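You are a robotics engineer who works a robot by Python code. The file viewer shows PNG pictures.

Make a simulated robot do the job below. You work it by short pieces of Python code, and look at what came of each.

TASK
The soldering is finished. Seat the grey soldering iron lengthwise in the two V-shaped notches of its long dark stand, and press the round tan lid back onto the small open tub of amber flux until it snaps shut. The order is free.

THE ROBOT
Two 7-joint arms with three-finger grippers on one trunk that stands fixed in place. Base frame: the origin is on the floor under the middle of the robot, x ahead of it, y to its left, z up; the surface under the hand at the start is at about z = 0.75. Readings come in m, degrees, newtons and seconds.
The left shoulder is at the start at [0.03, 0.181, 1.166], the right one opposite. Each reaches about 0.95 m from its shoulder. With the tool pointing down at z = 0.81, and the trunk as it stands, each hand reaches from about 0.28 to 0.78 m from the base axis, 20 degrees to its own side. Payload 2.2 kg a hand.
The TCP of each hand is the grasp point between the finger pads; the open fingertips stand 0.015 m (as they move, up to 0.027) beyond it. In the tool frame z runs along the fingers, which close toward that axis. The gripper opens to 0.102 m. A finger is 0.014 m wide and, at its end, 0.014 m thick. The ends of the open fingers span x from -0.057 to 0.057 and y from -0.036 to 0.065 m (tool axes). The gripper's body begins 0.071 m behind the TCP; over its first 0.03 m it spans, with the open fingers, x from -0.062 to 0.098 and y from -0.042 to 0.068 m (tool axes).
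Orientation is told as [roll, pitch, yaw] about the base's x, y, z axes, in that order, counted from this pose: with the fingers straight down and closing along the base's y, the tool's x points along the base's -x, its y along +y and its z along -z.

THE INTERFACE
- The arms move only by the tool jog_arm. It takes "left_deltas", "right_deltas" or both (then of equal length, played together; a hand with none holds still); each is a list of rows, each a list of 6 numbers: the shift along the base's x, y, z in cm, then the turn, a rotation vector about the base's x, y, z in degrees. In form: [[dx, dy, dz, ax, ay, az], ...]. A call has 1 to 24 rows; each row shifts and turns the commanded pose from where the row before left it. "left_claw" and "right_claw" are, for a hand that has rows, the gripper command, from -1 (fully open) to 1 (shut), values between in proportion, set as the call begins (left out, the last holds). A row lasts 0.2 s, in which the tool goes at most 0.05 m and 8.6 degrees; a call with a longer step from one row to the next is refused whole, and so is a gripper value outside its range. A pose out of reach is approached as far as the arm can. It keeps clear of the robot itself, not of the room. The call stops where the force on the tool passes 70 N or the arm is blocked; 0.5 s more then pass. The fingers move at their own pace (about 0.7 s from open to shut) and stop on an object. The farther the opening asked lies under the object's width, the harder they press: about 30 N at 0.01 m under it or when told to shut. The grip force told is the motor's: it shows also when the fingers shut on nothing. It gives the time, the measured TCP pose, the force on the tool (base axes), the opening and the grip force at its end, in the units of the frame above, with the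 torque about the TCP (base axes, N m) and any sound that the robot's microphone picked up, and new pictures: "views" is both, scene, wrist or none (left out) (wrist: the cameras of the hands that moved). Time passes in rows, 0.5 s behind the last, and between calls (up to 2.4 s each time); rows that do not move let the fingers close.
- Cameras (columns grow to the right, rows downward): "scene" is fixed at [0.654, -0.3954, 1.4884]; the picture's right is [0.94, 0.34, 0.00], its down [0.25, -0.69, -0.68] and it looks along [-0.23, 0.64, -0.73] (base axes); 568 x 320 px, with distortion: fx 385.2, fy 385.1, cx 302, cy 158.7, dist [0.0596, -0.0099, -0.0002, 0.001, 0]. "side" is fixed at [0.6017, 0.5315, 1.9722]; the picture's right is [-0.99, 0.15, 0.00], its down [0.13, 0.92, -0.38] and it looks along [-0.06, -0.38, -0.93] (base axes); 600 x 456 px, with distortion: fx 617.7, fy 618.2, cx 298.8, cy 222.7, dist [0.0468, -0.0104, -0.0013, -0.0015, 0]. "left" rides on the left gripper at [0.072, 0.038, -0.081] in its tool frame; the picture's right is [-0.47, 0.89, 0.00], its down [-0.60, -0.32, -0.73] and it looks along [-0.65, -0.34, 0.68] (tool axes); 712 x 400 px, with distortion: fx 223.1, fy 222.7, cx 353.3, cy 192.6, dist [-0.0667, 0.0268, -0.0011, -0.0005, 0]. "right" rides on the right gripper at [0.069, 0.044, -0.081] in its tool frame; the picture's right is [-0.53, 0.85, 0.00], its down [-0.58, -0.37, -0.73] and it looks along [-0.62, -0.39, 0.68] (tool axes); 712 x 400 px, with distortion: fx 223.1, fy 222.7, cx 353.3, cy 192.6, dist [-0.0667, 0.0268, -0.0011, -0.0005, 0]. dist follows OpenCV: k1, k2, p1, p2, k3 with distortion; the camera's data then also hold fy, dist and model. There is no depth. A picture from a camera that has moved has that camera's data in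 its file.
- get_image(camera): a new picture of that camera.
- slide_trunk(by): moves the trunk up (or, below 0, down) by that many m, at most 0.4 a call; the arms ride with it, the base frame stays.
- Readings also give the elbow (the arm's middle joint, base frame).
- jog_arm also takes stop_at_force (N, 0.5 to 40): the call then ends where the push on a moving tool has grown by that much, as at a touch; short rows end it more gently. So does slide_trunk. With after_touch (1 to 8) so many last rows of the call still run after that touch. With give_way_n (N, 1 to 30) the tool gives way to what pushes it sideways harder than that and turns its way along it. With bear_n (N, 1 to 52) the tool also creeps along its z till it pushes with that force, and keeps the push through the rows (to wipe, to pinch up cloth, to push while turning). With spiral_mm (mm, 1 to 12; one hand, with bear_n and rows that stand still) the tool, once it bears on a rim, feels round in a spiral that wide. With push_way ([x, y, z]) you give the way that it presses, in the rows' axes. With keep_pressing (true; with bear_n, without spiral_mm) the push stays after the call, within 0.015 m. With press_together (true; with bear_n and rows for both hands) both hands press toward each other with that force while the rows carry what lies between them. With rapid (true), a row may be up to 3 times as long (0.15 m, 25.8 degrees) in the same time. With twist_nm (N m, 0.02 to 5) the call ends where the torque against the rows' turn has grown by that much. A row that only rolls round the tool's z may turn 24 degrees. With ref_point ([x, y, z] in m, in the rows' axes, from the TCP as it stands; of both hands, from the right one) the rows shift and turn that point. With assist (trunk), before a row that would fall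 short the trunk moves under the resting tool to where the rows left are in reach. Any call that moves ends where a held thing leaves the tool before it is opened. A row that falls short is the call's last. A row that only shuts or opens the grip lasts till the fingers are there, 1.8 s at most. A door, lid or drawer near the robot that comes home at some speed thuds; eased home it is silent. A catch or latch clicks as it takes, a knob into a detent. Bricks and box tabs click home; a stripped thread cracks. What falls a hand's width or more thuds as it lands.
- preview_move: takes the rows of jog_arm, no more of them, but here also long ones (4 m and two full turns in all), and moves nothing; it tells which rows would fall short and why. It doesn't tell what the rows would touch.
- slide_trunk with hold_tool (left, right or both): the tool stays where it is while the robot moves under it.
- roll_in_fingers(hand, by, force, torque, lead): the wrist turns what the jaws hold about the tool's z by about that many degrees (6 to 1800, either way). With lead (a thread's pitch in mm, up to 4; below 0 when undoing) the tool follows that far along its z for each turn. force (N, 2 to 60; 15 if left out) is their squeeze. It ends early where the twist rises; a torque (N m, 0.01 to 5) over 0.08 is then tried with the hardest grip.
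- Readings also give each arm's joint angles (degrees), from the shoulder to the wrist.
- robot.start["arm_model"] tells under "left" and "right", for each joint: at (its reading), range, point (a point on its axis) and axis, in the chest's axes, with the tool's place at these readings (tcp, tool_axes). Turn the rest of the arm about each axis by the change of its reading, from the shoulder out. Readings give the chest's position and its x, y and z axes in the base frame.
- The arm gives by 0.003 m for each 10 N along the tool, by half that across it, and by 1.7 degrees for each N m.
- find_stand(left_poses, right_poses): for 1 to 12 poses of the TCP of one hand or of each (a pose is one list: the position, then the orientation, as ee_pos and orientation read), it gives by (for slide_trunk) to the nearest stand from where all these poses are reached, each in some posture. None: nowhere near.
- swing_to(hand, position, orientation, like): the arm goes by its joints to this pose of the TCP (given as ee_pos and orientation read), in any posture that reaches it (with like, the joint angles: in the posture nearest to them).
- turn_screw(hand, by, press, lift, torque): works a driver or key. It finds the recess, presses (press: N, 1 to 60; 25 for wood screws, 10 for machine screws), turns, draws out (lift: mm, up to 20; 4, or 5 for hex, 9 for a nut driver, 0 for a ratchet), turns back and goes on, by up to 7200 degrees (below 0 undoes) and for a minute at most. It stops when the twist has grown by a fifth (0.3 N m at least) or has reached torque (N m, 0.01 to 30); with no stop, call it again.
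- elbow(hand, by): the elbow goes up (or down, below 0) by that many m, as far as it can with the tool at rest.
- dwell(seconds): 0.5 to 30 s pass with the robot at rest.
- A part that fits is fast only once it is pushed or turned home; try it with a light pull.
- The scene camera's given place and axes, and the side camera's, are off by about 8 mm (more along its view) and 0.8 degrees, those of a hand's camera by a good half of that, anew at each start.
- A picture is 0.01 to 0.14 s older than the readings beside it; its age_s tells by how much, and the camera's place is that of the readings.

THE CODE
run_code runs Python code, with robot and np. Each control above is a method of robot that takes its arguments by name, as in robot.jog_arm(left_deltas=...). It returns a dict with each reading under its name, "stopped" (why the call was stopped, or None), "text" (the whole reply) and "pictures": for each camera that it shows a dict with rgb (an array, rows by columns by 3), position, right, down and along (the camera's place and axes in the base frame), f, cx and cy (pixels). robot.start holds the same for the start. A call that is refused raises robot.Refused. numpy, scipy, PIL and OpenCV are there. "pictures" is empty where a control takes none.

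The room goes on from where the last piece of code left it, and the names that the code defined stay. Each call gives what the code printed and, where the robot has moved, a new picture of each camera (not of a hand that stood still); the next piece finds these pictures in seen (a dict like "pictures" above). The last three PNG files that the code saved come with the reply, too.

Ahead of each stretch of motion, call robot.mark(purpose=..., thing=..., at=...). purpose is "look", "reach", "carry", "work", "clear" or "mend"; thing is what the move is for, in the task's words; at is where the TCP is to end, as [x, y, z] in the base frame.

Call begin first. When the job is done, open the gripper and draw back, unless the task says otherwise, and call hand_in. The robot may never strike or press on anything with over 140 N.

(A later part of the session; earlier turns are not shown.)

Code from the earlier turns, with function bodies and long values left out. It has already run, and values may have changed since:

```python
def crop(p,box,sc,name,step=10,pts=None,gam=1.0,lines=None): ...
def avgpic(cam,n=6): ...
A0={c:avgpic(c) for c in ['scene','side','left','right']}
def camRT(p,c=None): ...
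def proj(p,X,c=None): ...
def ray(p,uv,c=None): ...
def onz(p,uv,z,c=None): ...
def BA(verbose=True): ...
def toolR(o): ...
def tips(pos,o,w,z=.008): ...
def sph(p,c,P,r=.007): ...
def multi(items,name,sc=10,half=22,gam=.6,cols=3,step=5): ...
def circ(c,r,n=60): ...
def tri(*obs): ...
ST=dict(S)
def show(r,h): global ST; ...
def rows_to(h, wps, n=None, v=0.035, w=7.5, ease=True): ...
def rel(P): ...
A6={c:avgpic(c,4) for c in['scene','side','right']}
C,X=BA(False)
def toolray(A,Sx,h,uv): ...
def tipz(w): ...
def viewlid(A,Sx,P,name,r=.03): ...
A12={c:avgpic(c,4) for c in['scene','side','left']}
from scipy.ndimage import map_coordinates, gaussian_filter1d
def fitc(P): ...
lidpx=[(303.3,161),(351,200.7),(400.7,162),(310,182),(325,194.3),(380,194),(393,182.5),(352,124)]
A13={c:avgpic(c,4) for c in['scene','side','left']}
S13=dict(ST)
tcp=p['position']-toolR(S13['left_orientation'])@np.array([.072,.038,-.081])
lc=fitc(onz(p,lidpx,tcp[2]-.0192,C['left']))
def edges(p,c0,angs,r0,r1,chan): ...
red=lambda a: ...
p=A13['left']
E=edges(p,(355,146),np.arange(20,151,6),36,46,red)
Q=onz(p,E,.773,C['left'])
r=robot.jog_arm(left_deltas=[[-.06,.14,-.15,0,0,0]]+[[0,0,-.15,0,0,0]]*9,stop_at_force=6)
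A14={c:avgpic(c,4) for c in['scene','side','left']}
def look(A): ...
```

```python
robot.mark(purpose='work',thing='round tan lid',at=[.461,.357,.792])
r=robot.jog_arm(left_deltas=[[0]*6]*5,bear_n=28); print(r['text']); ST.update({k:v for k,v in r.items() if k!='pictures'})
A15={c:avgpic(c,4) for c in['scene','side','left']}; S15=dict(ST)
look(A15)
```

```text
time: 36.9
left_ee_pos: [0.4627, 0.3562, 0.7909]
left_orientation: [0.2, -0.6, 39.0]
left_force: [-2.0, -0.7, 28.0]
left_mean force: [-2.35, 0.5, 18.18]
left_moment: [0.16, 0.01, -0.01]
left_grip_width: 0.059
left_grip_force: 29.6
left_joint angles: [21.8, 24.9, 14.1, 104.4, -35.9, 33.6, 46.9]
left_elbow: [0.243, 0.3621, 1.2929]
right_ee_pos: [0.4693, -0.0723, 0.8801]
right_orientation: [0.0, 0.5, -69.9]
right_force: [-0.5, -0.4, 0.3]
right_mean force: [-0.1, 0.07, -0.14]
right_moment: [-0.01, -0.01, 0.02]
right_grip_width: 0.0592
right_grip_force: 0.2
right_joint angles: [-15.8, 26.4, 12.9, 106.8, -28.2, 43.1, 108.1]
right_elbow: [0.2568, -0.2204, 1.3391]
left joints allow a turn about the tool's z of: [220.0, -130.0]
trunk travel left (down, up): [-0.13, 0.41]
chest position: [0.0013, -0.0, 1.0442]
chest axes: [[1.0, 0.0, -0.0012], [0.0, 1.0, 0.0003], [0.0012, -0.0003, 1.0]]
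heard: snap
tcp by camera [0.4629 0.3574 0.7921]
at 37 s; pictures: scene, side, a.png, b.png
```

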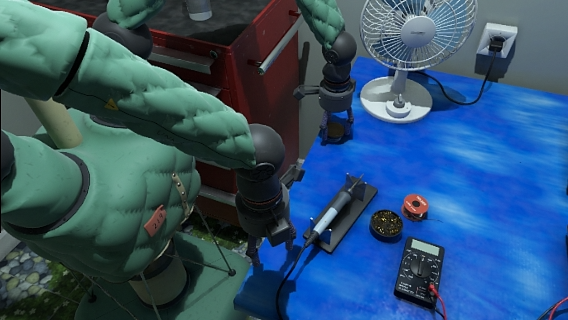

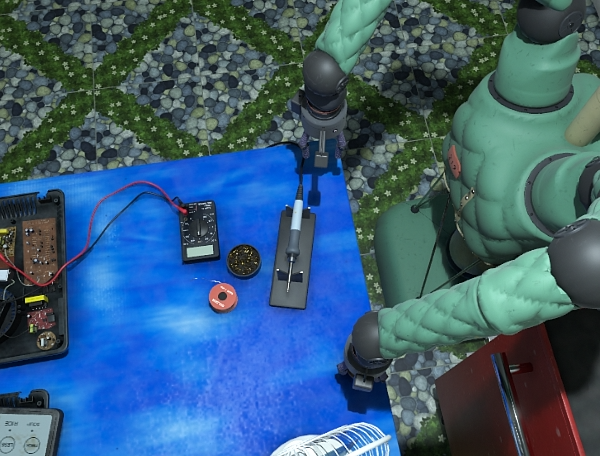

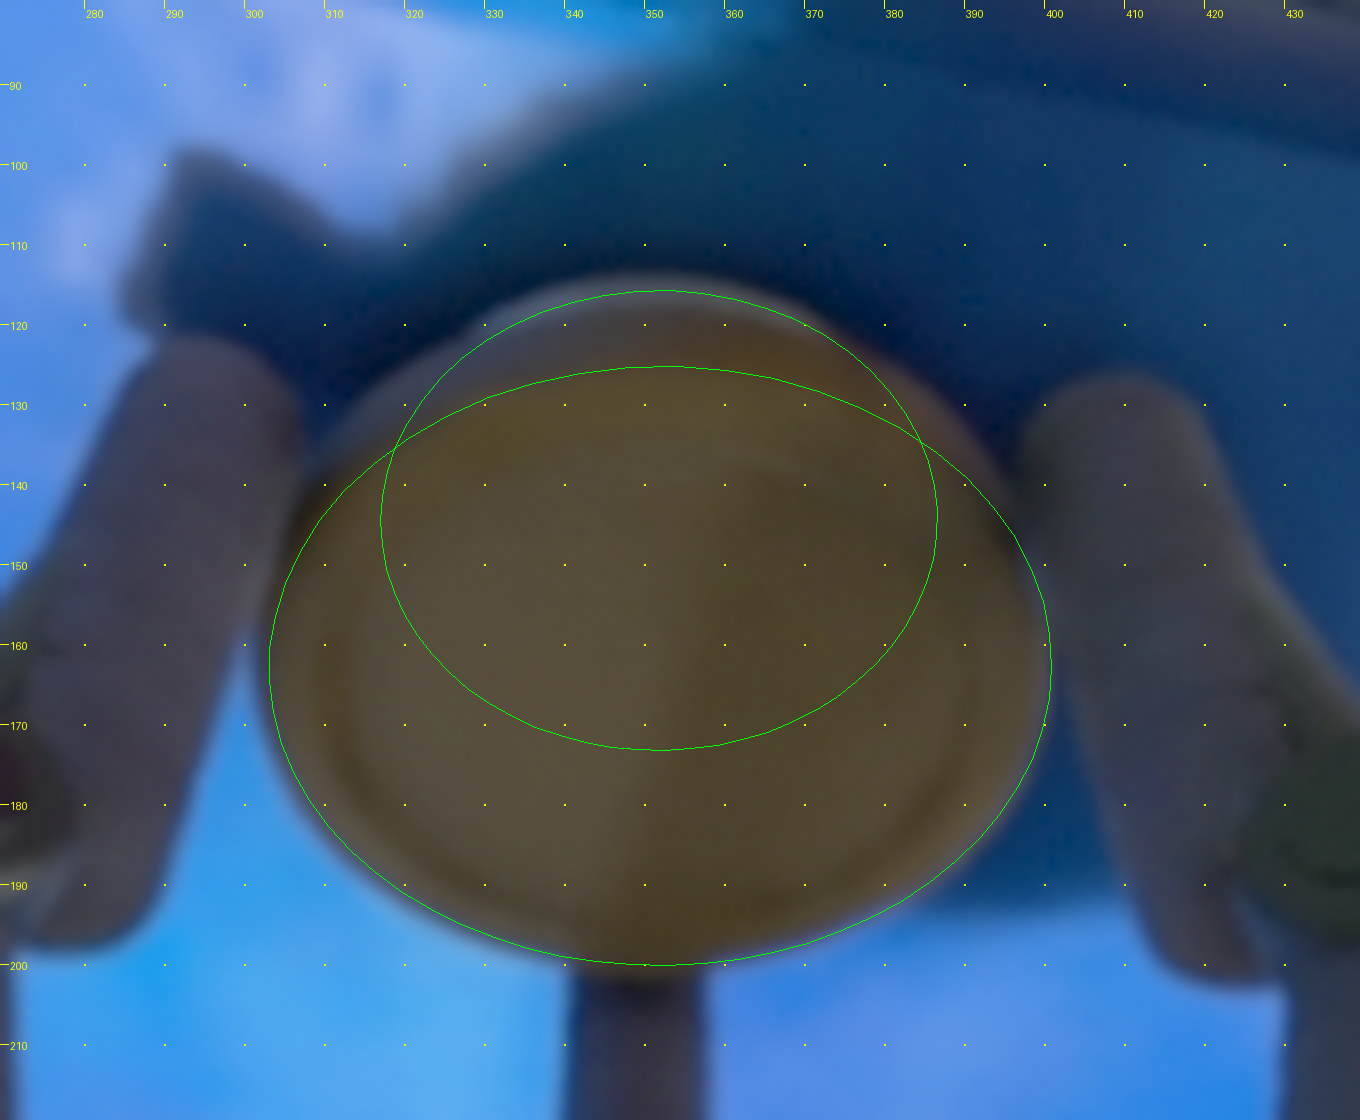

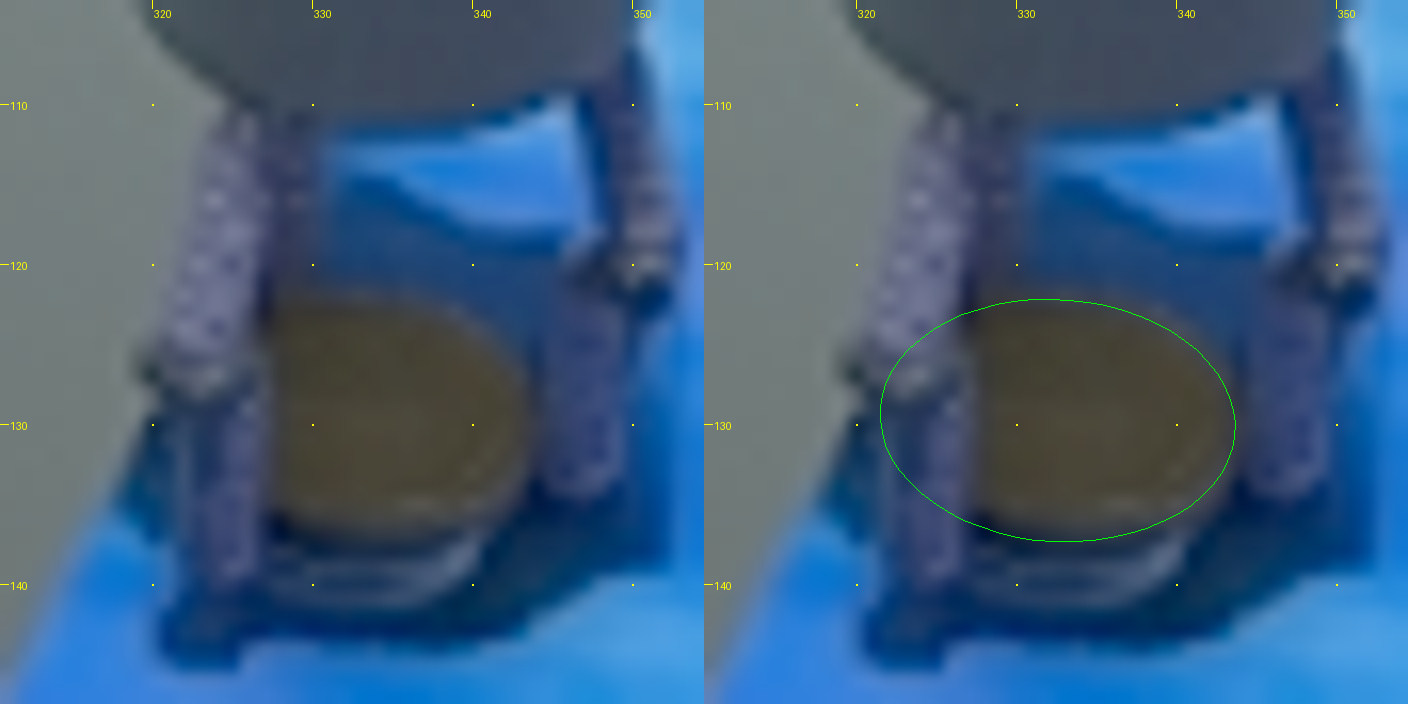

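```python
robot.mark(purpose='work',thing='round tan lid',at=[.461,.357,.802])
r=robot.jog_arm(left_deltas=[[0,0,.5,0,0,0],[0,0,.5,0,0,0]]+[[0]*6]*2); show(r,'left')
A16={c:avgpic(c,4) for c in['scene','side','left']}; S16=dict(ST)
look(A16)
```

```text
time: 37.8
left_ee_pos: [0.4627, 0.3562, 0.7911]
left_orientation: [0.1, -0.4, 38.9]
left_force: [0.9, 1.7, 6.7]
left_mean force: [0.84, 1.82, 7.02]
left_moment: [0.19, -0.13, 0.01]
left_grip_width: 0.0587
left_grip_force: 30.0
left_joint angles: [21.8, 24.6, 14.1, 104.6, -35.5, 33.6, 46.4]
left_elbow: [0.2382, 0.363, 1.2919]
left joints allow a turn about the tool's z of: [220.0, -130.0]
chest position: [0.0041, 0.0007, 1.0452]
tcp by camera [0.4621 0.3575 0.7922]
at 38 s; pictures: scene, side, a.png, b.png
```

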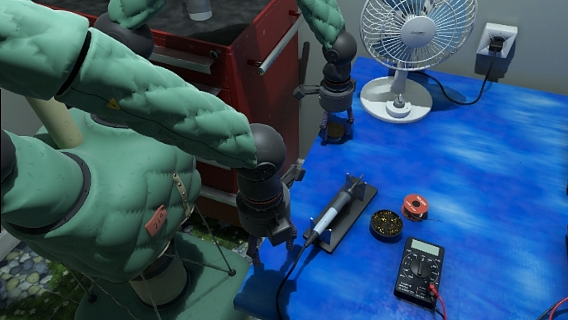

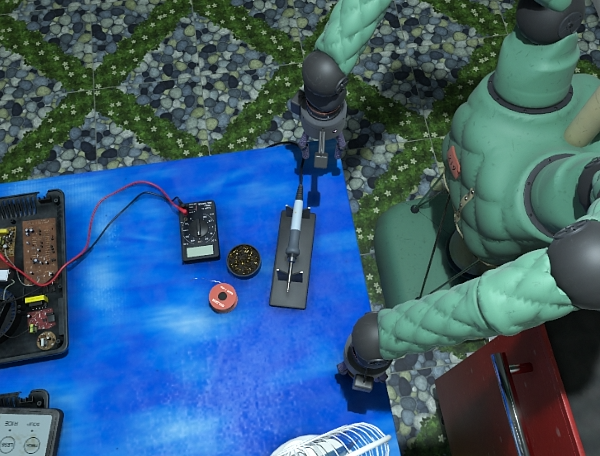

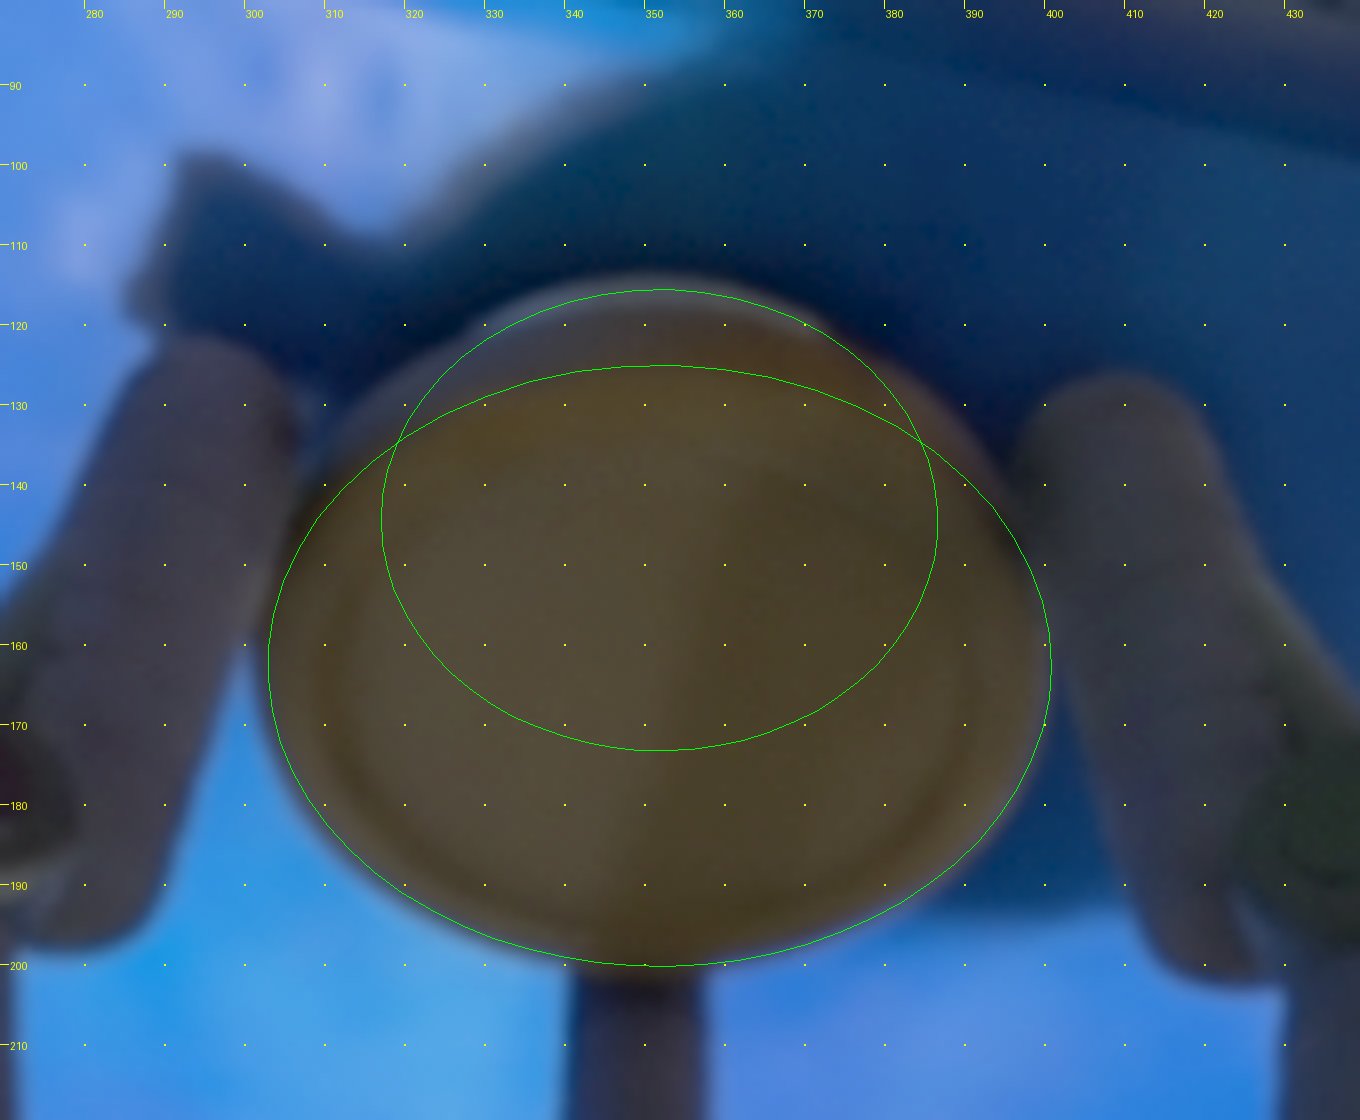

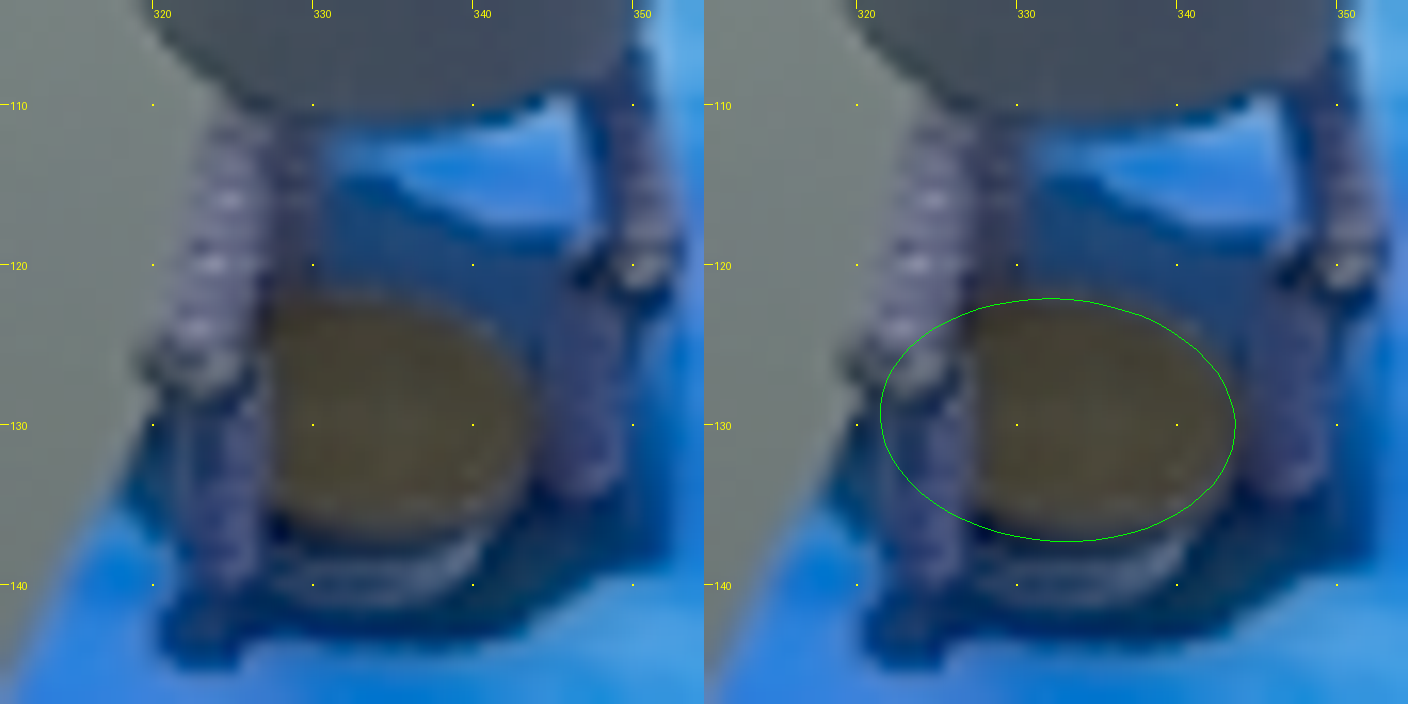

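```python
r=robot.jog_arm(left_deltas=[[0,0,.5,0,0,0],[0,0,.55,0,0,0]]); show(r,'left')
A17={c:avgpic(c,4) for c in['scene','side','left']}; S17=dict(ST)
look(A17)
multi([(A16['scene'],(333,128)),(A17['scene'],(333,128))],'b.png',sc=16,half=22,cols=2,step=10)
```

```text
time: 38.6
left_ee_pos: [0.4605, 0.3539, 0.7992]
left_orientation: [0.0, 0.0, 38.9]
left_force: [-0.1, 0.2, 0.3]
left_moment: [0.0, -0.05, -0.03]
left_grip_width: 0.0587
left_grip_force: 30.1
left_joint angles: [21.4, 23.7, 13.7, 105.1, -34.1, 34.7, 45.4]
left_elbow: [0.2344, 0.3569, 1.2952]
left joints allow a turn about the tool's z of: [210.0, -130.0]
chest position: [0.0041, 0.0007, 1.0453]
tcp by camera [0.4593 0.3548 0.8002]
at 39 s; pictures: scene, left, side, a.png, b.png
```

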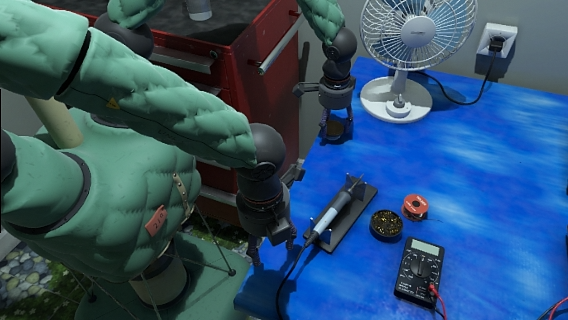

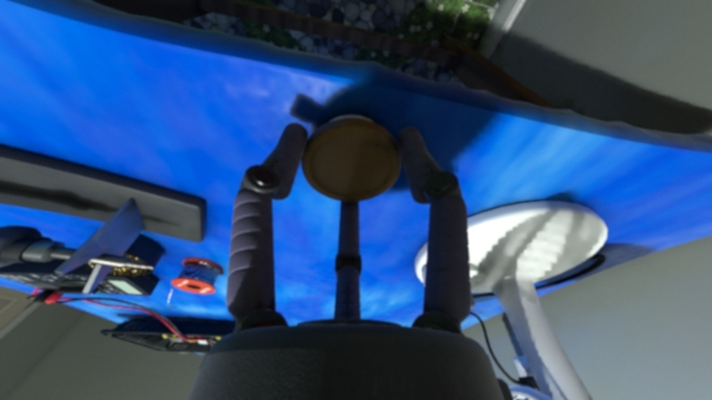

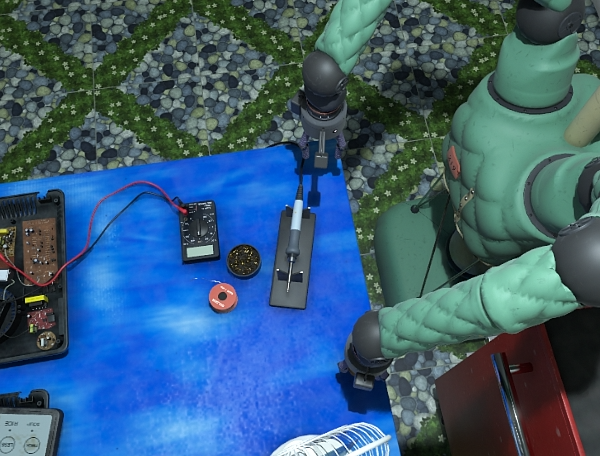

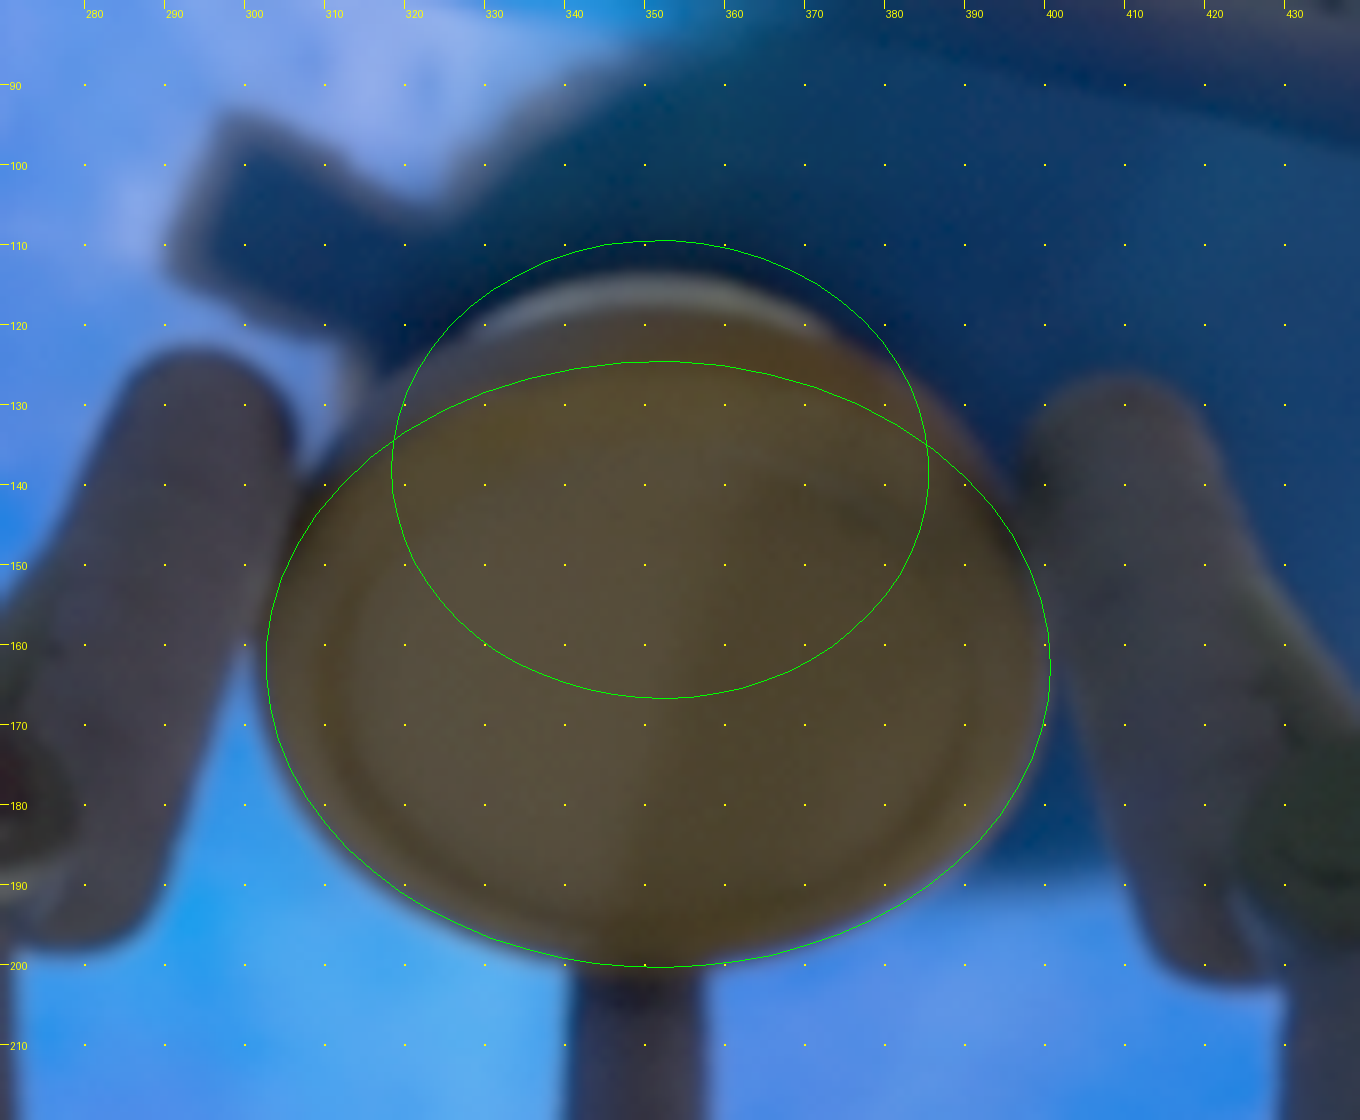

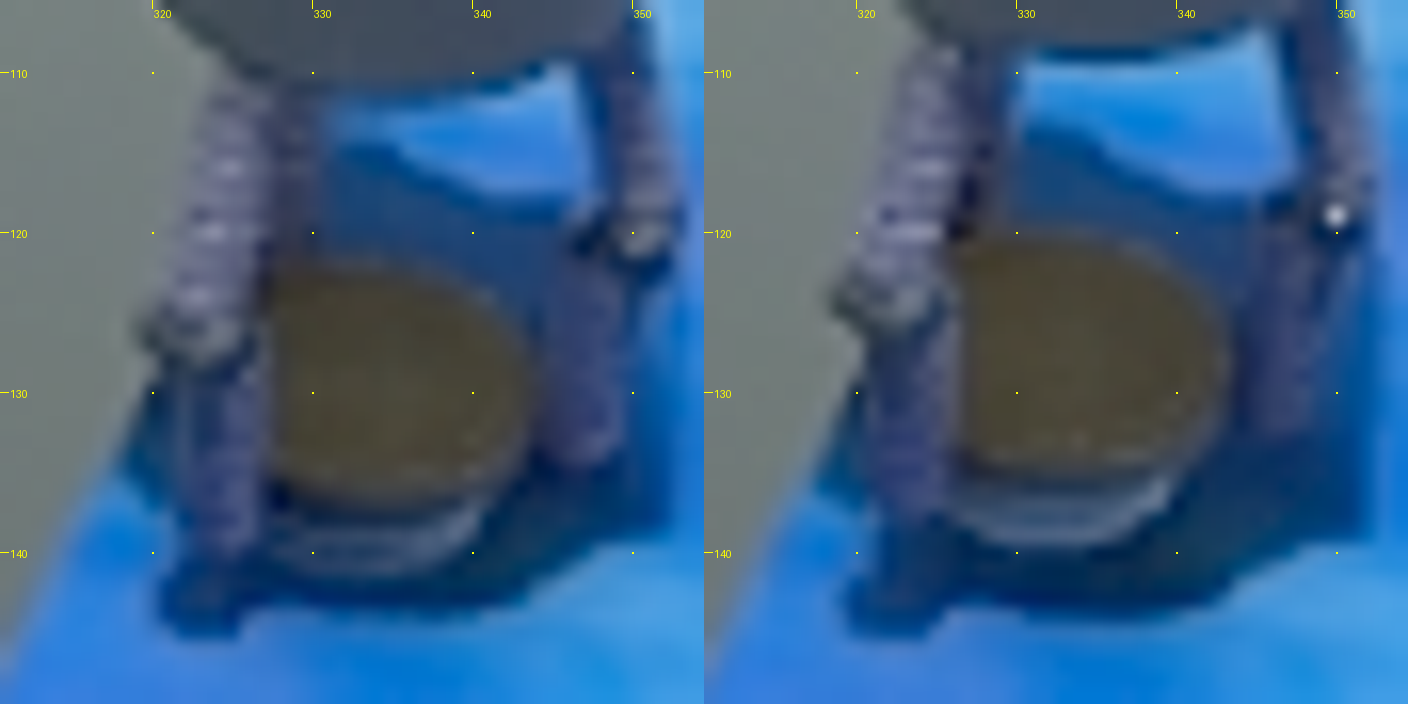

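```python
robot.mark(purpose='carry',thing='small tub of amber flux',at=[.461,.356,.792])
r=robot.jog_arm(left_deltas=[[.1,.1,-.5,0,0,0]]+[[0,0,-.15,0,0,0]]*7,stop_at_force=3); show(r,'left')
if r['stopped'] and r['left_ee_pos'][2]<.7955:
    robot.mark(purpose='clear',thing='round tan lid',at=[.45,.29,.93])
    r=robot.jog_arm(left_deltas=[[0]*6],left_claw=-.8); show(r,'left')
    r=robot.jog_arm(left_deltas=rows_to('left',[[.461,.354,.835,0,0,39],[.45,.29,.93,0,0,39]]),left_claw=-1); show(r,'left')
A18={c:avgpic(c,4) for c in['scene','side','left']}; S18=dict(ST)
multi([(A6['side'],(293,245)),(A18['side'],(293,245)),(A6['scene'],(335,205)),(A18['scene'],(335,205))],'a.png',sc=5,half=66,cols=2,step=10,gam=.75)
multi([(A18['scene'],(333,130)),(A18['side'],(361,364))],'b.png',sc=14,half=24,cols=2,step=10)
```

```text
time: 40.2
left_ee_pos: [0.4621, 0.3568, 0.7916]
left_orientation: [0.0, 0.0, 38.9]
left_force: [0.2, -0.4, -0.6]
left_moment: [-0.02, 0.01, 0.04]
left_grip_width: 0.0587
left_grip_force: 30.2
left_joint angles: [21.8, 24.7, 14.1, 104.4, -34.5, 34.0, 45.6]
left_elbow: [0.2392, 0.3619, 1.2909]
left joints allow a turn about the tool's z of: [220.0, -130.0]
chest position: [0.0043, 0.0008, 1.0453]
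stopped in row 5 (left hand): the force on the tool changed by as much as was asked; the commanded pose now lies on the row's line, as far along as the tool got
time: 41.1
left_ee_pos: [0.4624, 0.3563, 0.7918]
left_orientation: [0.0, 0.1, 38.9]
left_force: [0.1, -0.2, -0.4]
left_mean force: [-0.06, -0.03, -0.09]
left_moment: [-0.02, -0.01, 0.02]
left_grip_width: 0.0893
left_grip_force: 0.1
left_joint angles: [21.7, 24.7, 14.0, 104.3, -34.4, 34.1, 45.5]
left_elbow: [0.2392, 0.3619, 1.2909]
left joints allow a turn about the tool's z of: [220.0, -130.0]
chest position: [0.0043, 0.0008, 1.0453]
time: 42.8
left_ee_pos: [0.451, 0.2896, 0.9298]
left_orientation: [0.0, -0.1, 38.9]
left_force: [0.6, 0.0, -0.5]
left_moment: [0.01, 0.02, 0.03]
left_grip_width: 0.0997
left_grip_force: 0.0
left_joint angles: [8.4, 10.7, 10.2, 110.6, -27.0, 48.6, 48.6]
left_elbow: [0.1653, 0.3189, 1.3629]
left joints allow a turn about the tool's z of: [220.0, -120.0]
chest position: [0.0041, 0.0005, 1.0453]
at 43 s; pictures: scene, left, side, a.png, b.png
```

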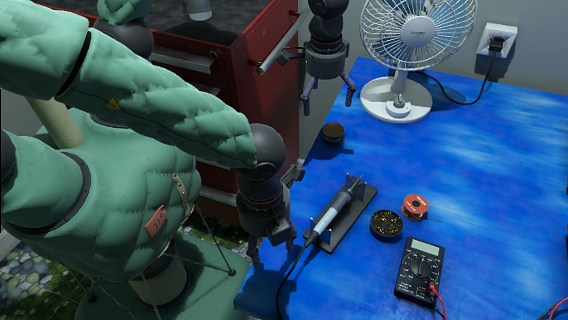

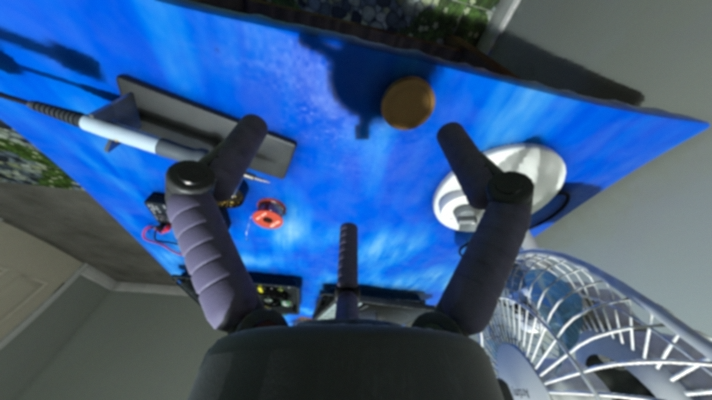

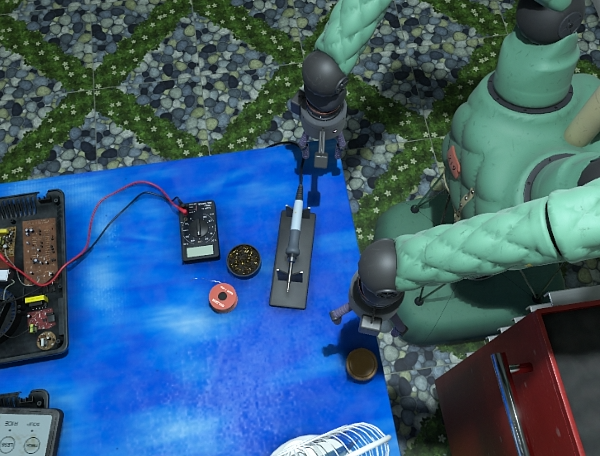

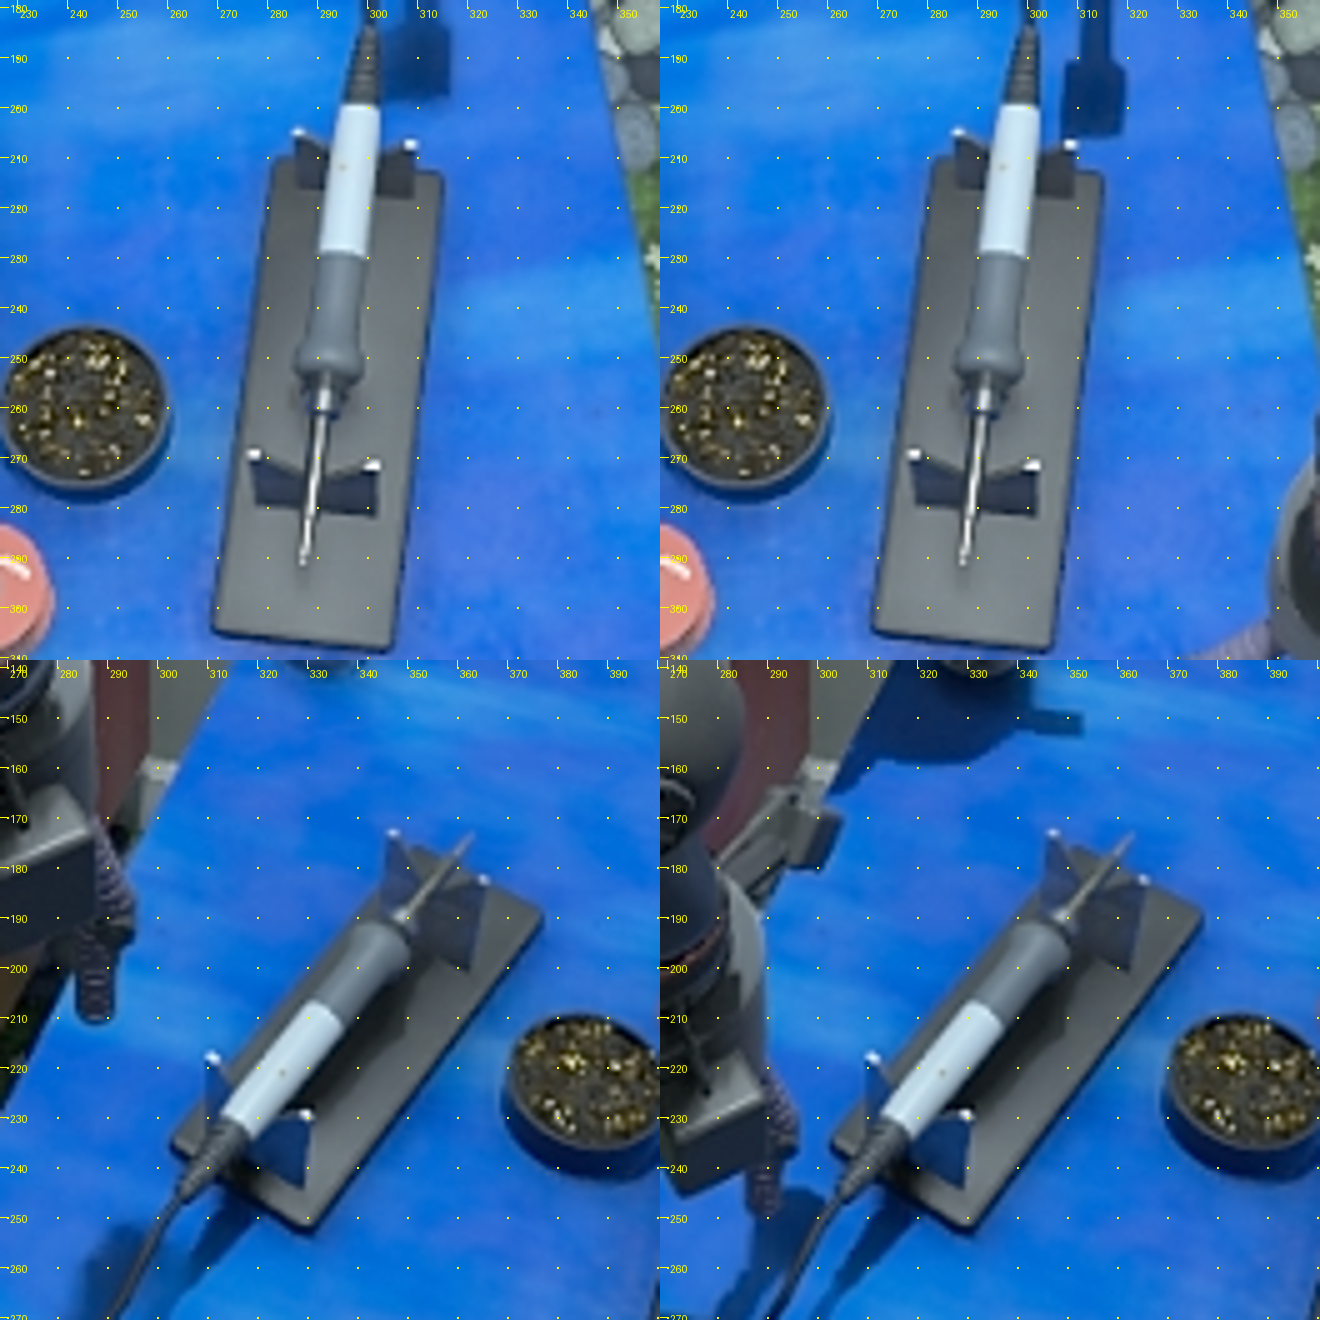

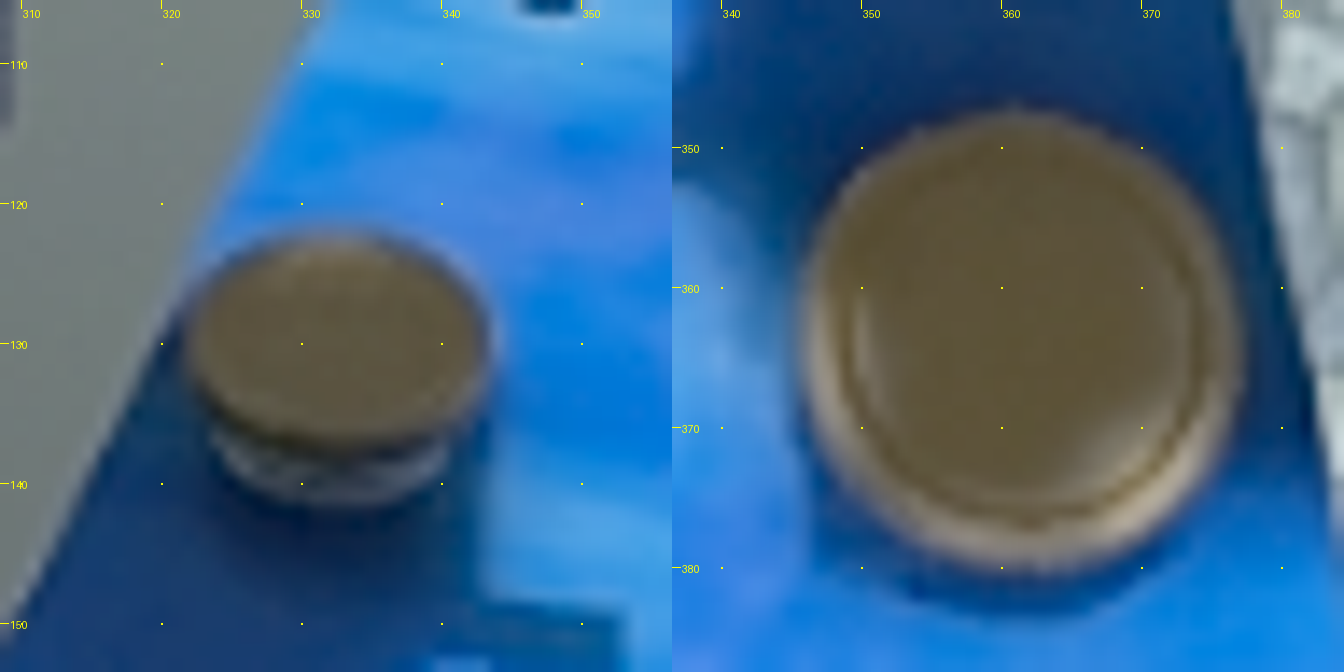

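```python
robot.mark(purpose='clear',thing='grey soldering iron',at=[.455,-.10,.95])
r=robot.jog_arm(right_deltas=rows_to('right',[[.455,-.10,.95,0,0,-70]]),right_claw=-1); show(r,'right')
```

```text
time: 44.1
right_ee_pos: [0.4541, -0.1011, 0.9507]
right_orientation: [0.0, -0.2, -70.0]
right_force: [-0.5, 0.1, 0.3]
right_moment: [-0.05, -0.03, 0.03]
right_grip_width: 0.0994
right_grip_force: 0.1
right_joint angles: [-16.2, 17.4, 9.8, 110.2, -25.3, 51.1, 103.6]
right_elbow: [0.1986, -0.2491, 1.3702]
right joints allow a turn about the tool's z of: [70.0, -270.0]
chest position: [0.0039, 0.0003, 1.0453]
at 44 s; pictures: scene, right, side
```

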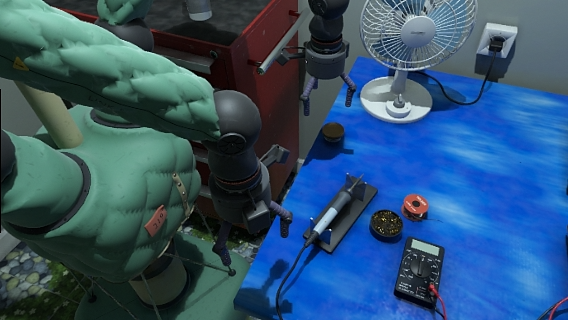

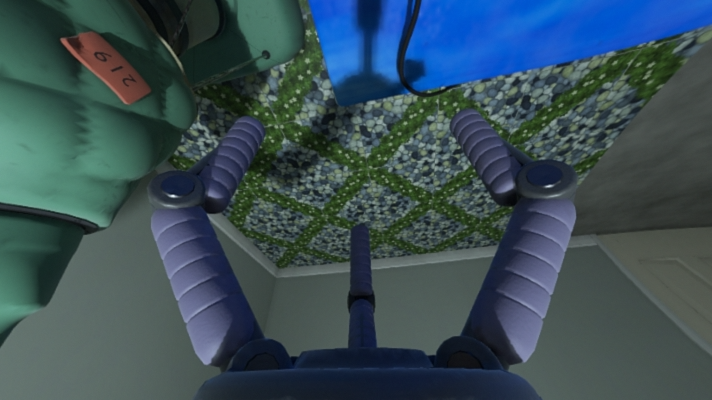

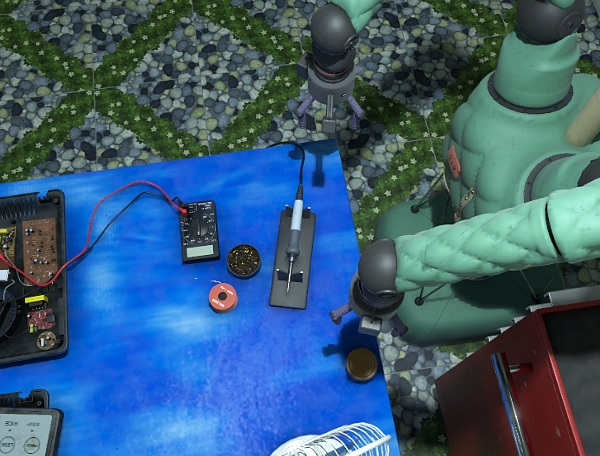

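Request:
hand_in()

```text
Handed in.
```

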